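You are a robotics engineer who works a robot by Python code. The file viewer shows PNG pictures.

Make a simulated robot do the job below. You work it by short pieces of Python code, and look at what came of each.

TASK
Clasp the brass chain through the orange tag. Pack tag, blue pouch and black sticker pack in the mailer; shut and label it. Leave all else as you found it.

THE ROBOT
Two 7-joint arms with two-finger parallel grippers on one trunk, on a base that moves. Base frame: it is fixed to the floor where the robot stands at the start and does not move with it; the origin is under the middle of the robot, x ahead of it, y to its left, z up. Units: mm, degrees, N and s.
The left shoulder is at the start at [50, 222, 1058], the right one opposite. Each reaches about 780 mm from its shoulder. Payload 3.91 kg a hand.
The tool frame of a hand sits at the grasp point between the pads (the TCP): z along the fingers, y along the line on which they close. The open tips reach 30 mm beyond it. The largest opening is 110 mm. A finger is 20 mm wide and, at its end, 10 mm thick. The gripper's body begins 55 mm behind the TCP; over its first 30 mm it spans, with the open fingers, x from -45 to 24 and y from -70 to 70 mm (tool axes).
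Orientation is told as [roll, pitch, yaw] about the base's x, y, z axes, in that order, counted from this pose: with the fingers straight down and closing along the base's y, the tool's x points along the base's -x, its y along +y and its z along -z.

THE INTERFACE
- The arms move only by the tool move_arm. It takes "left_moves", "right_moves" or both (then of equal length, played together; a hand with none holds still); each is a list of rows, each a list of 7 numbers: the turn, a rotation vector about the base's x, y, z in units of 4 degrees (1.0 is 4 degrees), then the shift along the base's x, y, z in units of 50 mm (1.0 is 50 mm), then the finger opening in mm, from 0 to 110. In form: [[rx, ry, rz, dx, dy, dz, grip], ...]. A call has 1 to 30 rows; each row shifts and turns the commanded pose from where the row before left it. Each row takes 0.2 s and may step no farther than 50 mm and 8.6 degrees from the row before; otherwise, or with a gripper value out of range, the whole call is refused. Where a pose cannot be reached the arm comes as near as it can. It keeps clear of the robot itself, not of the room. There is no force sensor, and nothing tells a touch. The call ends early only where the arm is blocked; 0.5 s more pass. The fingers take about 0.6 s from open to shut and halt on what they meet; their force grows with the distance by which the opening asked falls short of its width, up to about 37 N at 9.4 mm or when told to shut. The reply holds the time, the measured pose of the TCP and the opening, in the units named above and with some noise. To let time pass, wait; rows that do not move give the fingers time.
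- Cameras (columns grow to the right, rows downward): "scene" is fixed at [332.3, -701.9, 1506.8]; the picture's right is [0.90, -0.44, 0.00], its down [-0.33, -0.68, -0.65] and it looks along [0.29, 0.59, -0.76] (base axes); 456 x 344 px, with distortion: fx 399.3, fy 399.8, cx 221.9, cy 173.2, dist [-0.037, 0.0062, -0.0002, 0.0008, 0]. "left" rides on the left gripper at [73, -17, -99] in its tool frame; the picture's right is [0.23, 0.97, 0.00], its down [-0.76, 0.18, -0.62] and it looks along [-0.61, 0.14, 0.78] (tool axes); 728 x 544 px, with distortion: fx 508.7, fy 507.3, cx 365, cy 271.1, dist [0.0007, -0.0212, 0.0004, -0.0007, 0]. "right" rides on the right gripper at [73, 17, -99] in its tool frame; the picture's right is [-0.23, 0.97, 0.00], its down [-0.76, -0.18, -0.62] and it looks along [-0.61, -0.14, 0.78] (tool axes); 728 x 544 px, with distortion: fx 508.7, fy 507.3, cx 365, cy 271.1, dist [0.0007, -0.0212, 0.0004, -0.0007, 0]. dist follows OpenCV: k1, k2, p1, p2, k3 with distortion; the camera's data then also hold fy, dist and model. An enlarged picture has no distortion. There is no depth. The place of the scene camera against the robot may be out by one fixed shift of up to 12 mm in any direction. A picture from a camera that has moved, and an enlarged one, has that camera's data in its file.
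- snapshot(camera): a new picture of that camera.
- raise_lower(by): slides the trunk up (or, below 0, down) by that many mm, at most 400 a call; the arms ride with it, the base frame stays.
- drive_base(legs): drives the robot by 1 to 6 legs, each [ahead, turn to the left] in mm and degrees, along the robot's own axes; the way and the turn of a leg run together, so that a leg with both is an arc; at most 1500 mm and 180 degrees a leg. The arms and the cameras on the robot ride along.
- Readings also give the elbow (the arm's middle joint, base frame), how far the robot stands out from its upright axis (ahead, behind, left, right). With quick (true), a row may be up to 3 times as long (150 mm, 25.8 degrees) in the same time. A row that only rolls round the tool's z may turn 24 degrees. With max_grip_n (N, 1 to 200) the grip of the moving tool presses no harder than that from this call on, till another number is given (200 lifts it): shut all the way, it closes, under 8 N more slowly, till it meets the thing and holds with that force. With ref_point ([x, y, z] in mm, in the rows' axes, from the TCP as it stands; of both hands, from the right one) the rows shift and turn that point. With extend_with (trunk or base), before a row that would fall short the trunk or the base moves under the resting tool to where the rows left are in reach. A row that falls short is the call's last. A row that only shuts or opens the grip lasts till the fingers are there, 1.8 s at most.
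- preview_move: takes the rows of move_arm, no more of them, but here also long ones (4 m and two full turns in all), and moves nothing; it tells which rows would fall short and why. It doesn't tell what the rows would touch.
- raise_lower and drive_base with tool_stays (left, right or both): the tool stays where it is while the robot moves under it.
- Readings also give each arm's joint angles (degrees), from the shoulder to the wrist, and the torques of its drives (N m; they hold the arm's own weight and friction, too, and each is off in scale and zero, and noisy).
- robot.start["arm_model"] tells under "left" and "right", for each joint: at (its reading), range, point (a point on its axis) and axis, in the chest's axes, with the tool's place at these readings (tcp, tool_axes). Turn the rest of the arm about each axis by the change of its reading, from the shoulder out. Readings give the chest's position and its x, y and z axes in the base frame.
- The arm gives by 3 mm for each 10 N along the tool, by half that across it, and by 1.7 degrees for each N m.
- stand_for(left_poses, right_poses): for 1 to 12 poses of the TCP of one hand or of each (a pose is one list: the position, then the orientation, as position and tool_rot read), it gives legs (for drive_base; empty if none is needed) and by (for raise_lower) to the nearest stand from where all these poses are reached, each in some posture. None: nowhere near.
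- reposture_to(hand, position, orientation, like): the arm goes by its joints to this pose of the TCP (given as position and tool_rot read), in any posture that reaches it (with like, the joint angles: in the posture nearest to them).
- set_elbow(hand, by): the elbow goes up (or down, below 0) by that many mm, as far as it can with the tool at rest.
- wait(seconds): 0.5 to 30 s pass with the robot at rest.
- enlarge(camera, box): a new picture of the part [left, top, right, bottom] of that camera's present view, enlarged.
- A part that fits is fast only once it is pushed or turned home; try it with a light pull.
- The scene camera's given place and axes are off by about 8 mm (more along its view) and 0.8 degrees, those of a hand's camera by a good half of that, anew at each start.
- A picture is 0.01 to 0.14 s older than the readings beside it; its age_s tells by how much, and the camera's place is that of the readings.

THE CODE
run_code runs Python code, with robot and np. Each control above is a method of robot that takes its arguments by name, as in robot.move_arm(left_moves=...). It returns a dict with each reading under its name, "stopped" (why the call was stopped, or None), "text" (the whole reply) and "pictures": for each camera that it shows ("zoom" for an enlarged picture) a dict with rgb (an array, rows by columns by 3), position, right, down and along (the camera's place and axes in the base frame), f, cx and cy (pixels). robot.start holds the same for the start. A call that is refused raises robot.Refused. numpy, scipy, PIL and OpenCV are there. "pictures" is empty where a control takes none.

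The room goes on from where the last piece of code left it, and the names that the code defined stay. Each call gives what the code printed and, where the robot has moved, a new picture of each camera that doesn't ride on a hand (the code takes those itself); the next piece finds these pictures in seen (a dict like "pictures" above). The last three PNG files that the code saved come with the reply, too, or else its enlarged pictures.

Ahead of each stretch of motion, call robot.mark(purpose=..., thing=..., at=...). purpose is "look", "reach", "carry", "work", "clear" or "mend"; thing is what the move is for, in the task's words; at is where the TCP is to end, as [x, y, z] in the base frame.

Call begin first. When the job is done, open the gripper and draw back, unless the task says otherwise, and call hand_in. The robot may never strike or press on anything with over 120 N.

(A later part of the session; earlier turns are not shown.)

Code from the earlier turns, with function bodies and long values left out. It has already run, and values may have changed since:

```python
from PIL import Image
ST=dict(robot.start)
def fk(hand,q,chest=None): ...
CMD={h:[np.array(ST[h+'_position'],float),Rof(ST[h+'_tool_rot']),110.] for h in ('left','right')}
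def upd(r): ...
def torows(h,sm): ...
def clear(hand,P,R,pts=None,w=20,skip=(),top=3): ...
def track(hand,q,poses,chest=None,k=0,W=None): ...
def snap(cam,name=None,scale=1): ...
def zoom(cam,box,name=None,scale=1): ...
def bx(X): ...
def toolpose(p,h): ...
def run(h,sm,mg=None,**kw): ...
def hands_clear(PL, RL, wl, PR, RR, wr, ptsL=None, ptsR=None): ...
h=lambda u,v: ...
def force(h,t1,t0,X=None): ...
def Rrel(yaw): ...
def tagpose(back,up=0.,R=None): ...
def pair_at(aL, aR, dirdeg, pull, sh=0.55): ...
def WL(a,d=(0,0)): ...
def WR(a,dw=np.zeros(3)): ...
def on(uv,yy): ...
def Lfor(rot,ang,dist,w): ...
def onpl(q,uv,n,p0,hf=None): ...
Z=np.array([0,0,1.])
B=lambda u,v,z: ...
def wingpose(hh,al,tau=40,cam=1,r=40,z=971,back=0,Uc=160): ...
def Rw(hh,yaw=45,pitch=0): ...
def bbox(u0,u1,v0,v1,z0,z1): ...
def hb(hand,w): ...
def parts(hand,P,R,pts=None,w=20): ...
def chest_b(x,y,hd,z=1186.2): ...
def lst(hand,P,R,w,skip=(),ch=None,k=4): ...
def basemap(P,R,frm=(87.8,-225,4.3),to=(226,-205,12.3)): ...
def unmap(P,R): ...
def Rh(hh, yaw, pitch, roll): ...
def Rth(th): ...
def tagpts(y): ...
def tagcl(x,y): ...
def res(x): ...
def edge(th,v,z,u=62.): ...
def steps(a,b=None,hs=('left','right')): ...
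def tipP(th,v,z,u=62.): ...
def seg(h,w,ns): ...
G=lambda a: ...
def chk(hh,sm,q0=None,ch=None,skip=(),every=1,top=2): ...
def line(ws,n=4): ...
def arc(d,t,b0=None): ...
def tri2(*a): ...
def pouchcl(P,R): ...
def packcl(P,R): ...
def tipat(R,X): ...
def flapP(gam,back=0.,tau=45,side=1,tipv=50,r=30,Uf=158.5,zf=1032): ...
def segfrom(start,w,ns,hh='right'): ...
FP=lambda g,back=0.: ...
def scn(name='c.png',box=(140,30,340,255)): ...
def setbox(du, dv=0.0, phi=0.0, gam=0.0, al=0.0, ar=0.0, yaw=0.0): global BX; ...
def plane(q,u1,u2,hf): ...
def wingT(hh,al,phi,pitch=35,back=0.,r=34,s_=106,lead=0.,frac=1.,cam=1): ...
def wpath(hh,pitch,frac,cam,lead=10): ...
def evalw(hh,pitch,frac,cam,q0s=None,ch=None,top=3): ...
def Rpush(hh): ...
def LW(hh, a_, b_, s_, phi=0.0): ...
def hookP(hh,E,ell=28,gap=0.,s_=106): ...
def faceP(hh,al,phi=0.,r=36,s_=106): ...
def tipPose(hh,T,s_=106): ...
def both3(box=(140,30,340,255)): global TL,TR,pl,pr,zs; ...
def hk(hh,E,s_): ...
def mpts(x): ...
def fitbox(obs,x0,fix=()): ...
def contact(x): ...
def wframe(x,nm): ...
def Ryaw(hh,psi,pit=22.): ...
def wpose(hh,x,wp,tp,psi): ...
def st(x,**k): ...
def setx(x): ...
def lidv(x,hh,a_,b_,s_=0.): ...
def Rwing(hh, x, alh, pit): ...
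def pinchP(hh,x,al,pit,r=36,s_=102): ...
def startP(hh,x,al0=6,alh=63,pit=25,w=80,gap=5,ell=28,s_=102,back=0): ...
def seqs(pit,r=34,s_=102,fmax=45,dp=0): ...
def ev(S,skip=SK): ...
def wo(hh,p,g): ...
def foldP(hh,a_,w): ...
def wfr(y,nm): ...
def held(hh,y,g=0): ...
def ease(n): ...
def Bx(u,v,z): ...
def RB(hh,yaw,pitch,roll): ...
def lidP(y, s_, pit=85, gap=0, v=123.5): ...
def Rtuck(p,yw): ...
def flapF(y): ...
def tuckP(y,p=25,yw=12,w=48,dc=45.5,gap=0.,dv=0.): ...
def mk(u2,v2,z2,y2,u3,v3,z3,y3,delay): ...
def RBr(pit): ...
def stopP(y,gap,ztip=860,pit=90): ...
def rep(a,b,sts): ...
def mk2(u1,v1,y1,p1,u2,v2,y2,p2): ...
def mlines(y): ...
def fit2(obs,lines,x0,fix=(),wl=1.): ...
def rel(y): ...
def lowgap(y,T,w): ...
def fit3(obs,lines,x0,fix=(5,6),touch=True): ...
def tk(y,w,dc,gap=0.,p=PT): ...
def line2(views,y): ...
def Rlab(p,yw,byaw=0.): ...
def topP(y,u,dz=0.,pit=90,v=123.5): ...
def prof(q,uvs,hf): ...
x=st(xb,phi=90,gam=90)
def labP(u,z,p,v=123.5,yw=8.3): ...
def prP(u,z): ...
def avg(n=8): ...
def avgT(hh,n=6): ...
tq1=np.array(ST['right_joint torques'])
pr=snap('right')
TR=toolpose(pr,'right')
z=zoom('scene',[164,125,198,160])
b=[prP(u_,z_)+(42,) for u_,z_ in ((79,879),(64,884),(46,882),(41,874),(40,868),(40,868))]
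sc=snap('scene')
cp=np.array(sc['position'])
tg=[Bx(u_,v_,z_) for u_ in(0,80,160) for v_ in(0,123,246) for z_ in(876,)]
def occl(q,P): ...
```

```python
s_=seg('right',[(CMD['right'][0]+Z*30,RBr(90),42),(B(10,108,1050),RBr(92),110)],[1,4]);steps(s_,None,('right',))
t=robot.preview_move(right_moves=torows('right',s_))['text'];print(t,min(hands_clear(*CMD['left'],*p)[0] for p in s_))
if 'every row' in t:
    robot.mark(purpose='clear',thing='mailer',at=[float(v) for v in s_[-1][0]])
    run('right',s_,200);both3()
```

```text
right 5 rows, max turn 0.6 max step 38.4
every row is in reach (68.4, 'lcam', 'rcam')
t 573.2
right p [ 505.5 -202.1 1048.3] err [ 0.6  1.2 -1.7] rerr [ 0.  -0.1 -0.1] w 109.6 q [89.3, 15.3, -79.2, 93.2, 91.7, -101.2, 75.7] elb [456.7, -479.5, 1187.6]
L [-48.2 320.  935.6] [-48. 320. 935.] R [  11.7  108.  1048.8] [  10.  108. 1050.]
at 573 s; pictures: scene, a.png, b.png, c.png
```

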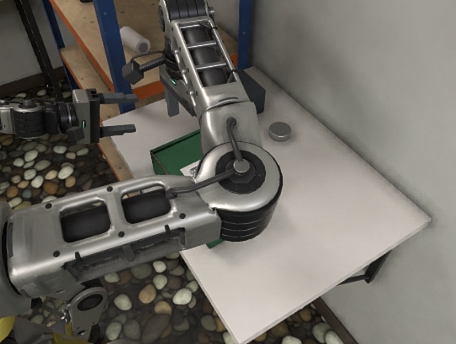

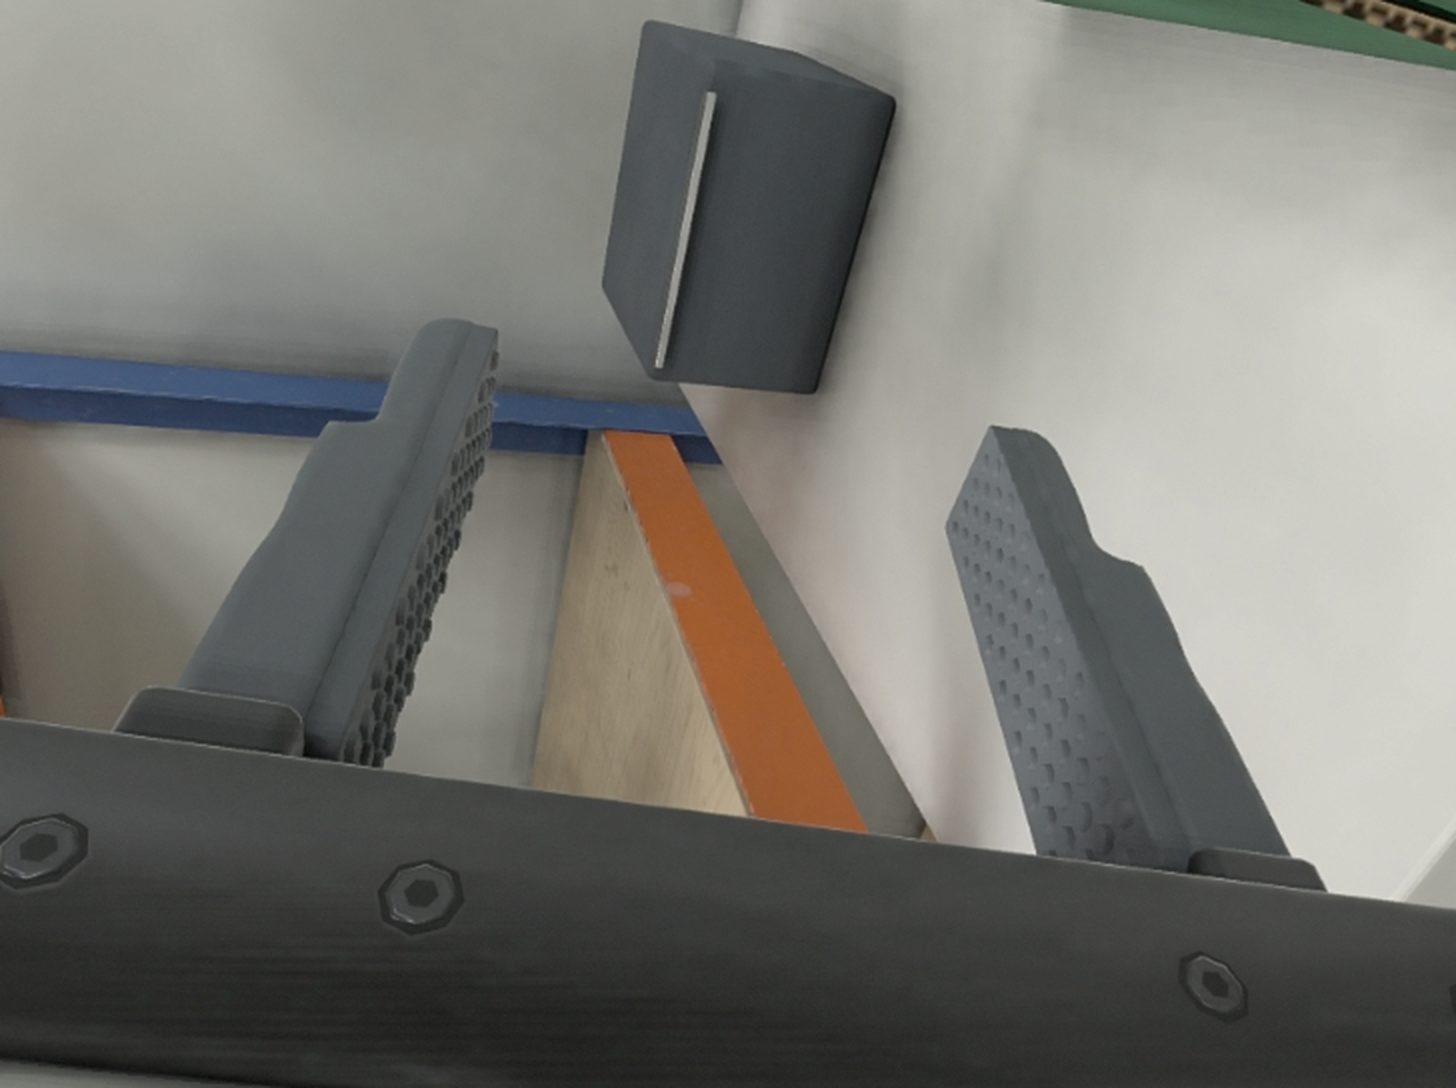

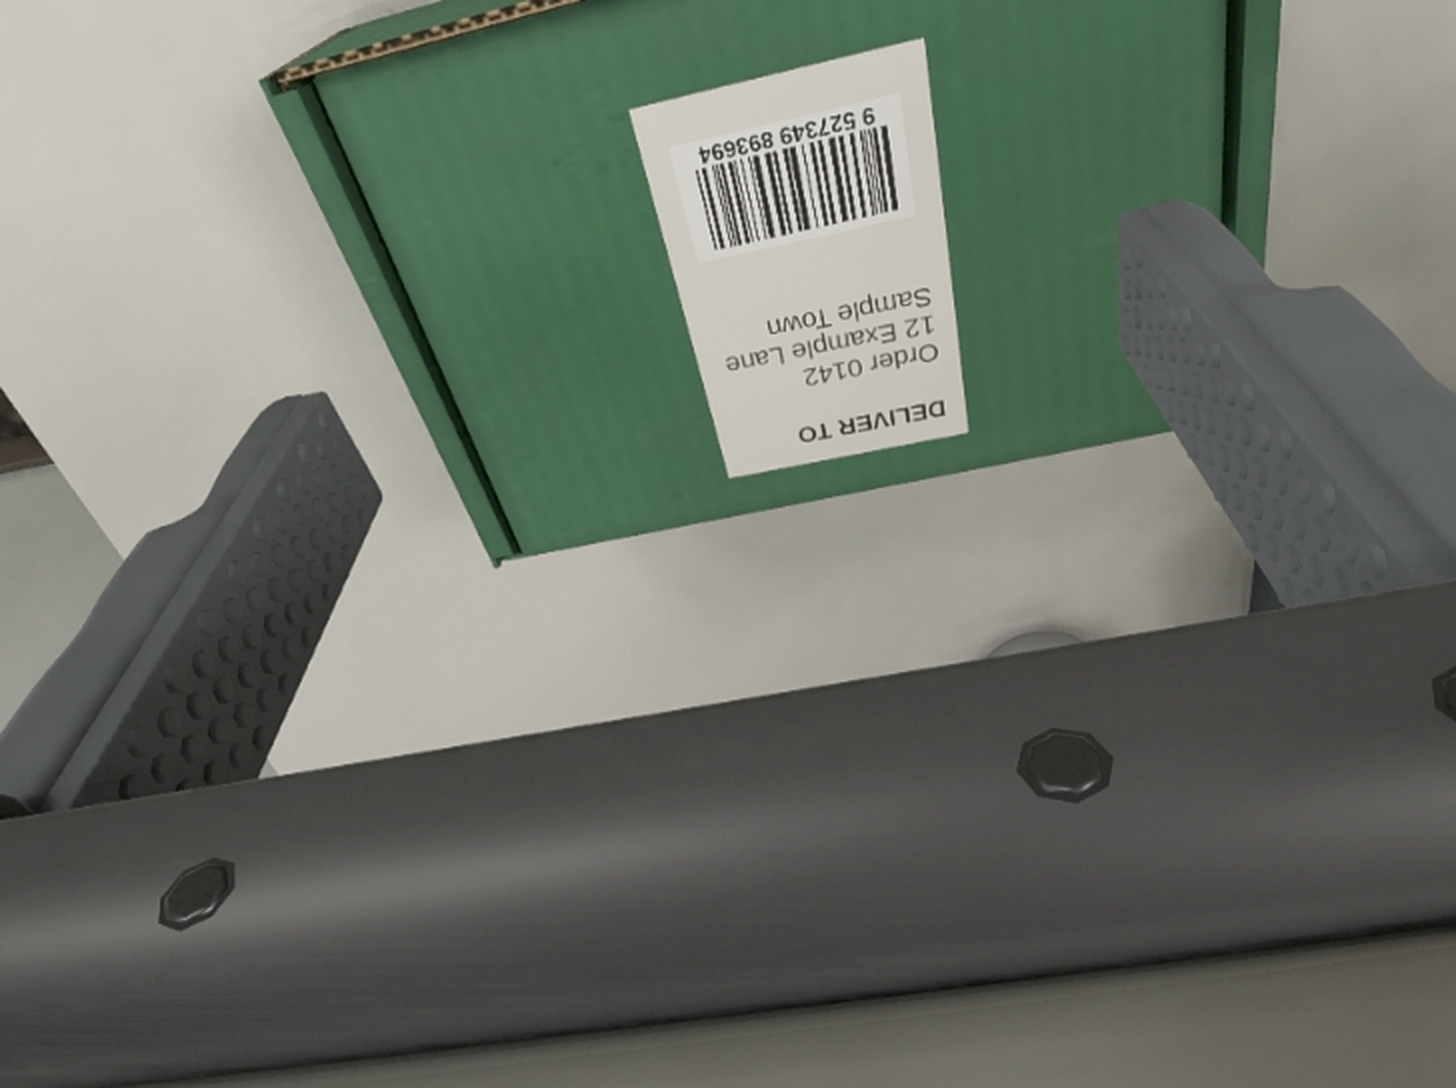

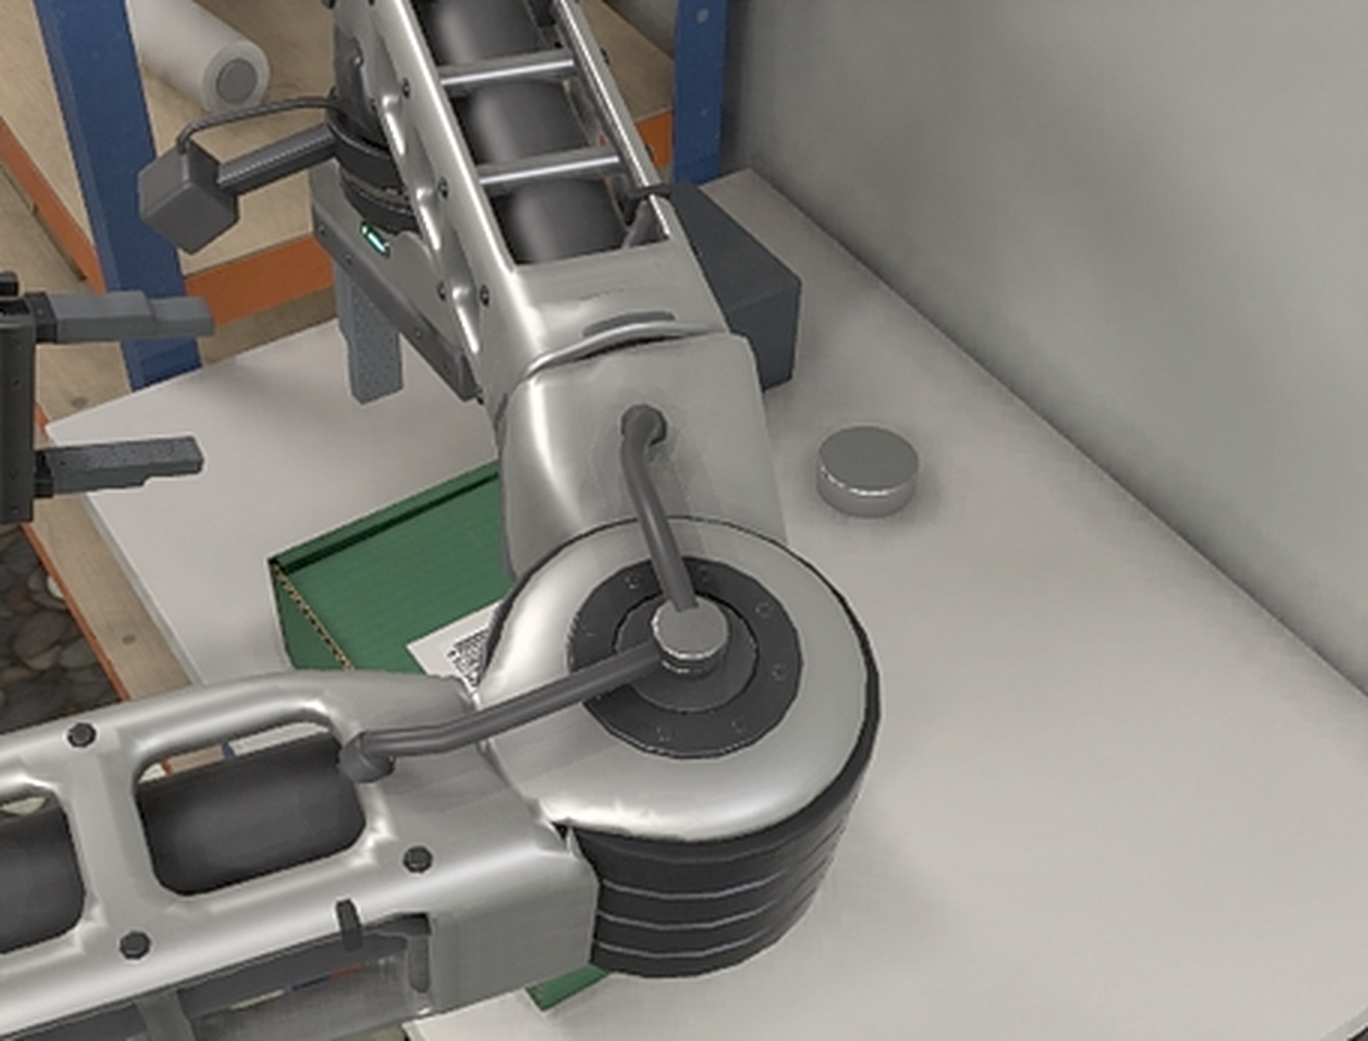

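```python
p1=snap('right');upd(robot.wait(seconds=3));p2=snap('right')
for uv,nm in(((630,109),'nr'),((924,38),'nl'),((729,478),'fr'),((968,431),'fl')):
    setx(x);print(nm,((onpl(p2,uv,Z,Z*875.5,h)-Bx(0,0,0))@BX['Rz']).round(1))
s0=robot.start['pictures']['scene']['rgb'];s1=snap('scene')['rgb']
Image.fromarray(np.hstack([G(np.asarray(s0)),G(s1)])).resize((456*4,344*2),Image.LANCZOS).save('a.png')
Image.fromarray(G(p2['rgb'])).resize((1456,1088),Image.LANCZOS).save('b.png')
z=zoom('scene',[164,130,198,165]);Image.fromarray(G(z['rgb'])).resize((z['rgb'].shape[1]*2,z['rgb'].shape[0]*2),Image.LANCZOS).save('c.png')
print(ST['left_width'],ST['right_width'])
```

```text
nr [ 27.2  86.9 875.5]
nl [ 27.9 161.9 875.5]
fr [142.4  85.1 875.5]
fl [142.4 161.4 875.5]
70.2 109.6
at 576 s; pictures: scene, a.png, b.png, c.png
```

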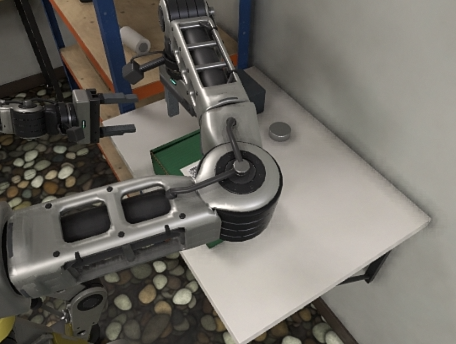

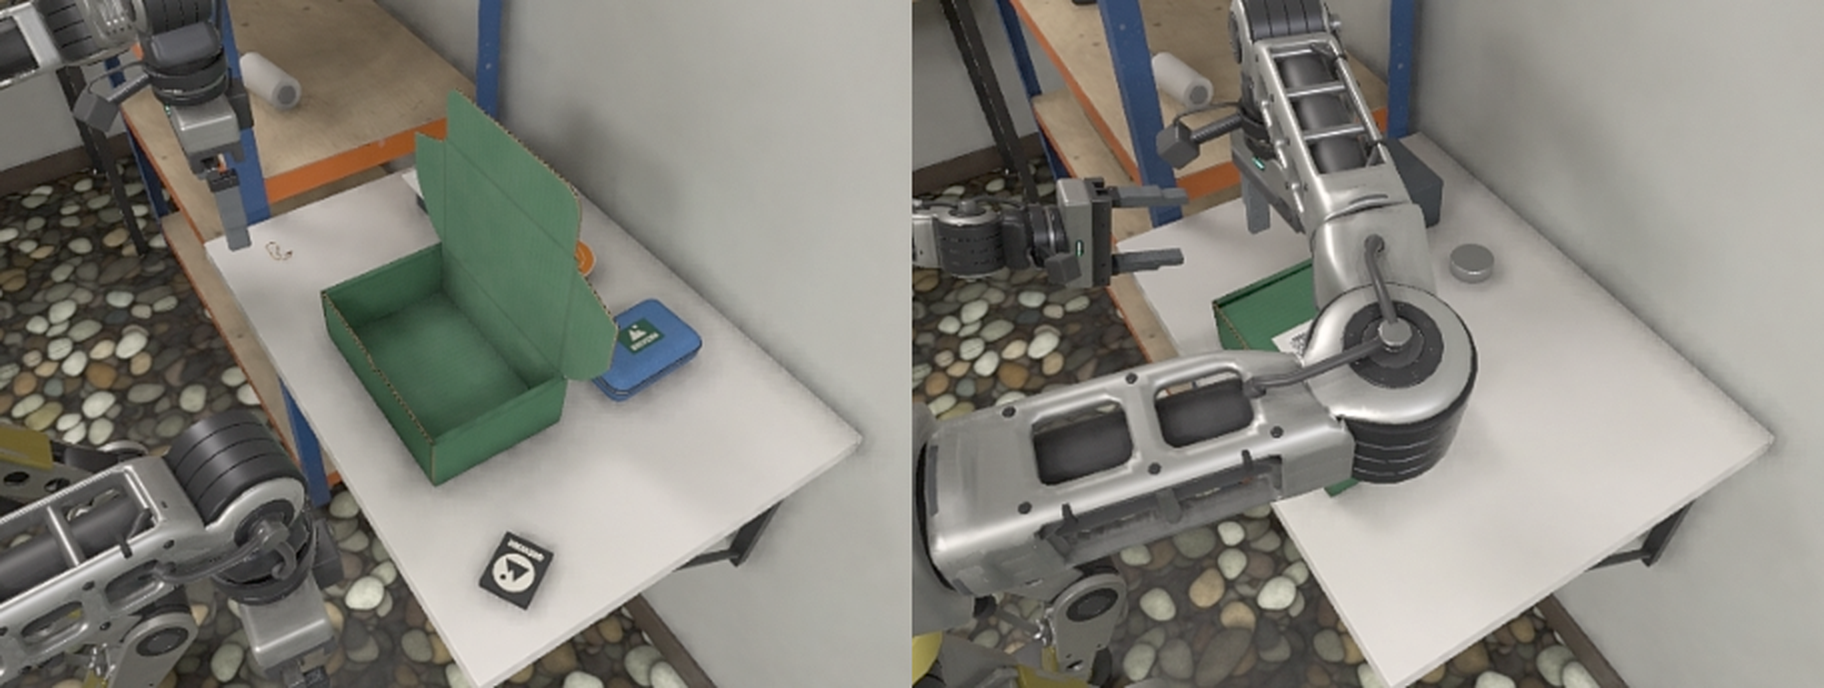

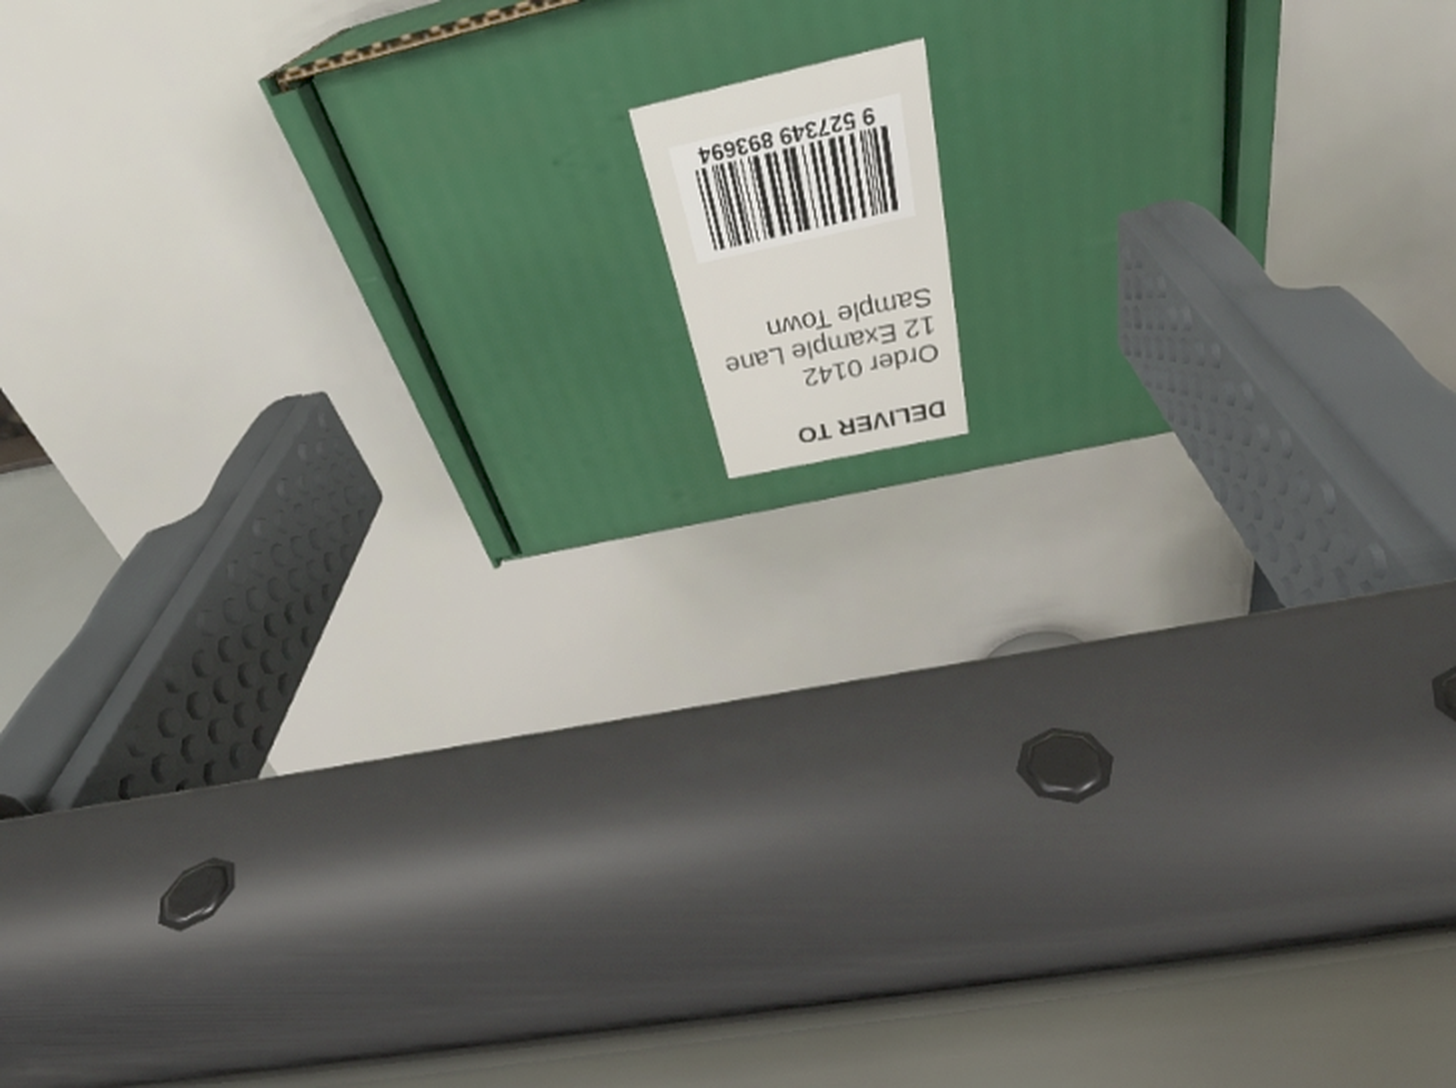

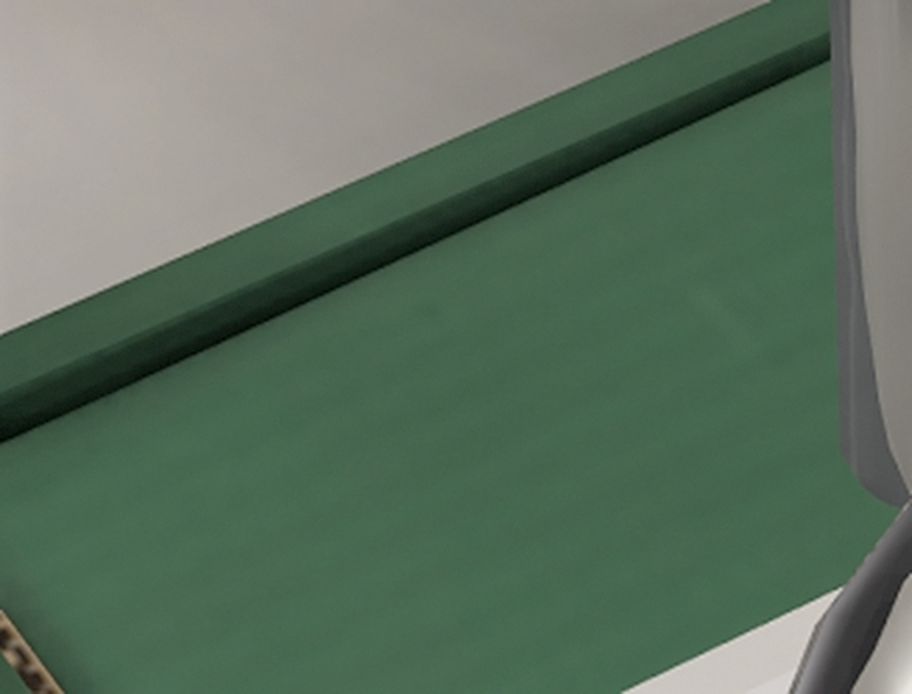

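Request:
hand_in()

```text
Handed in.
```

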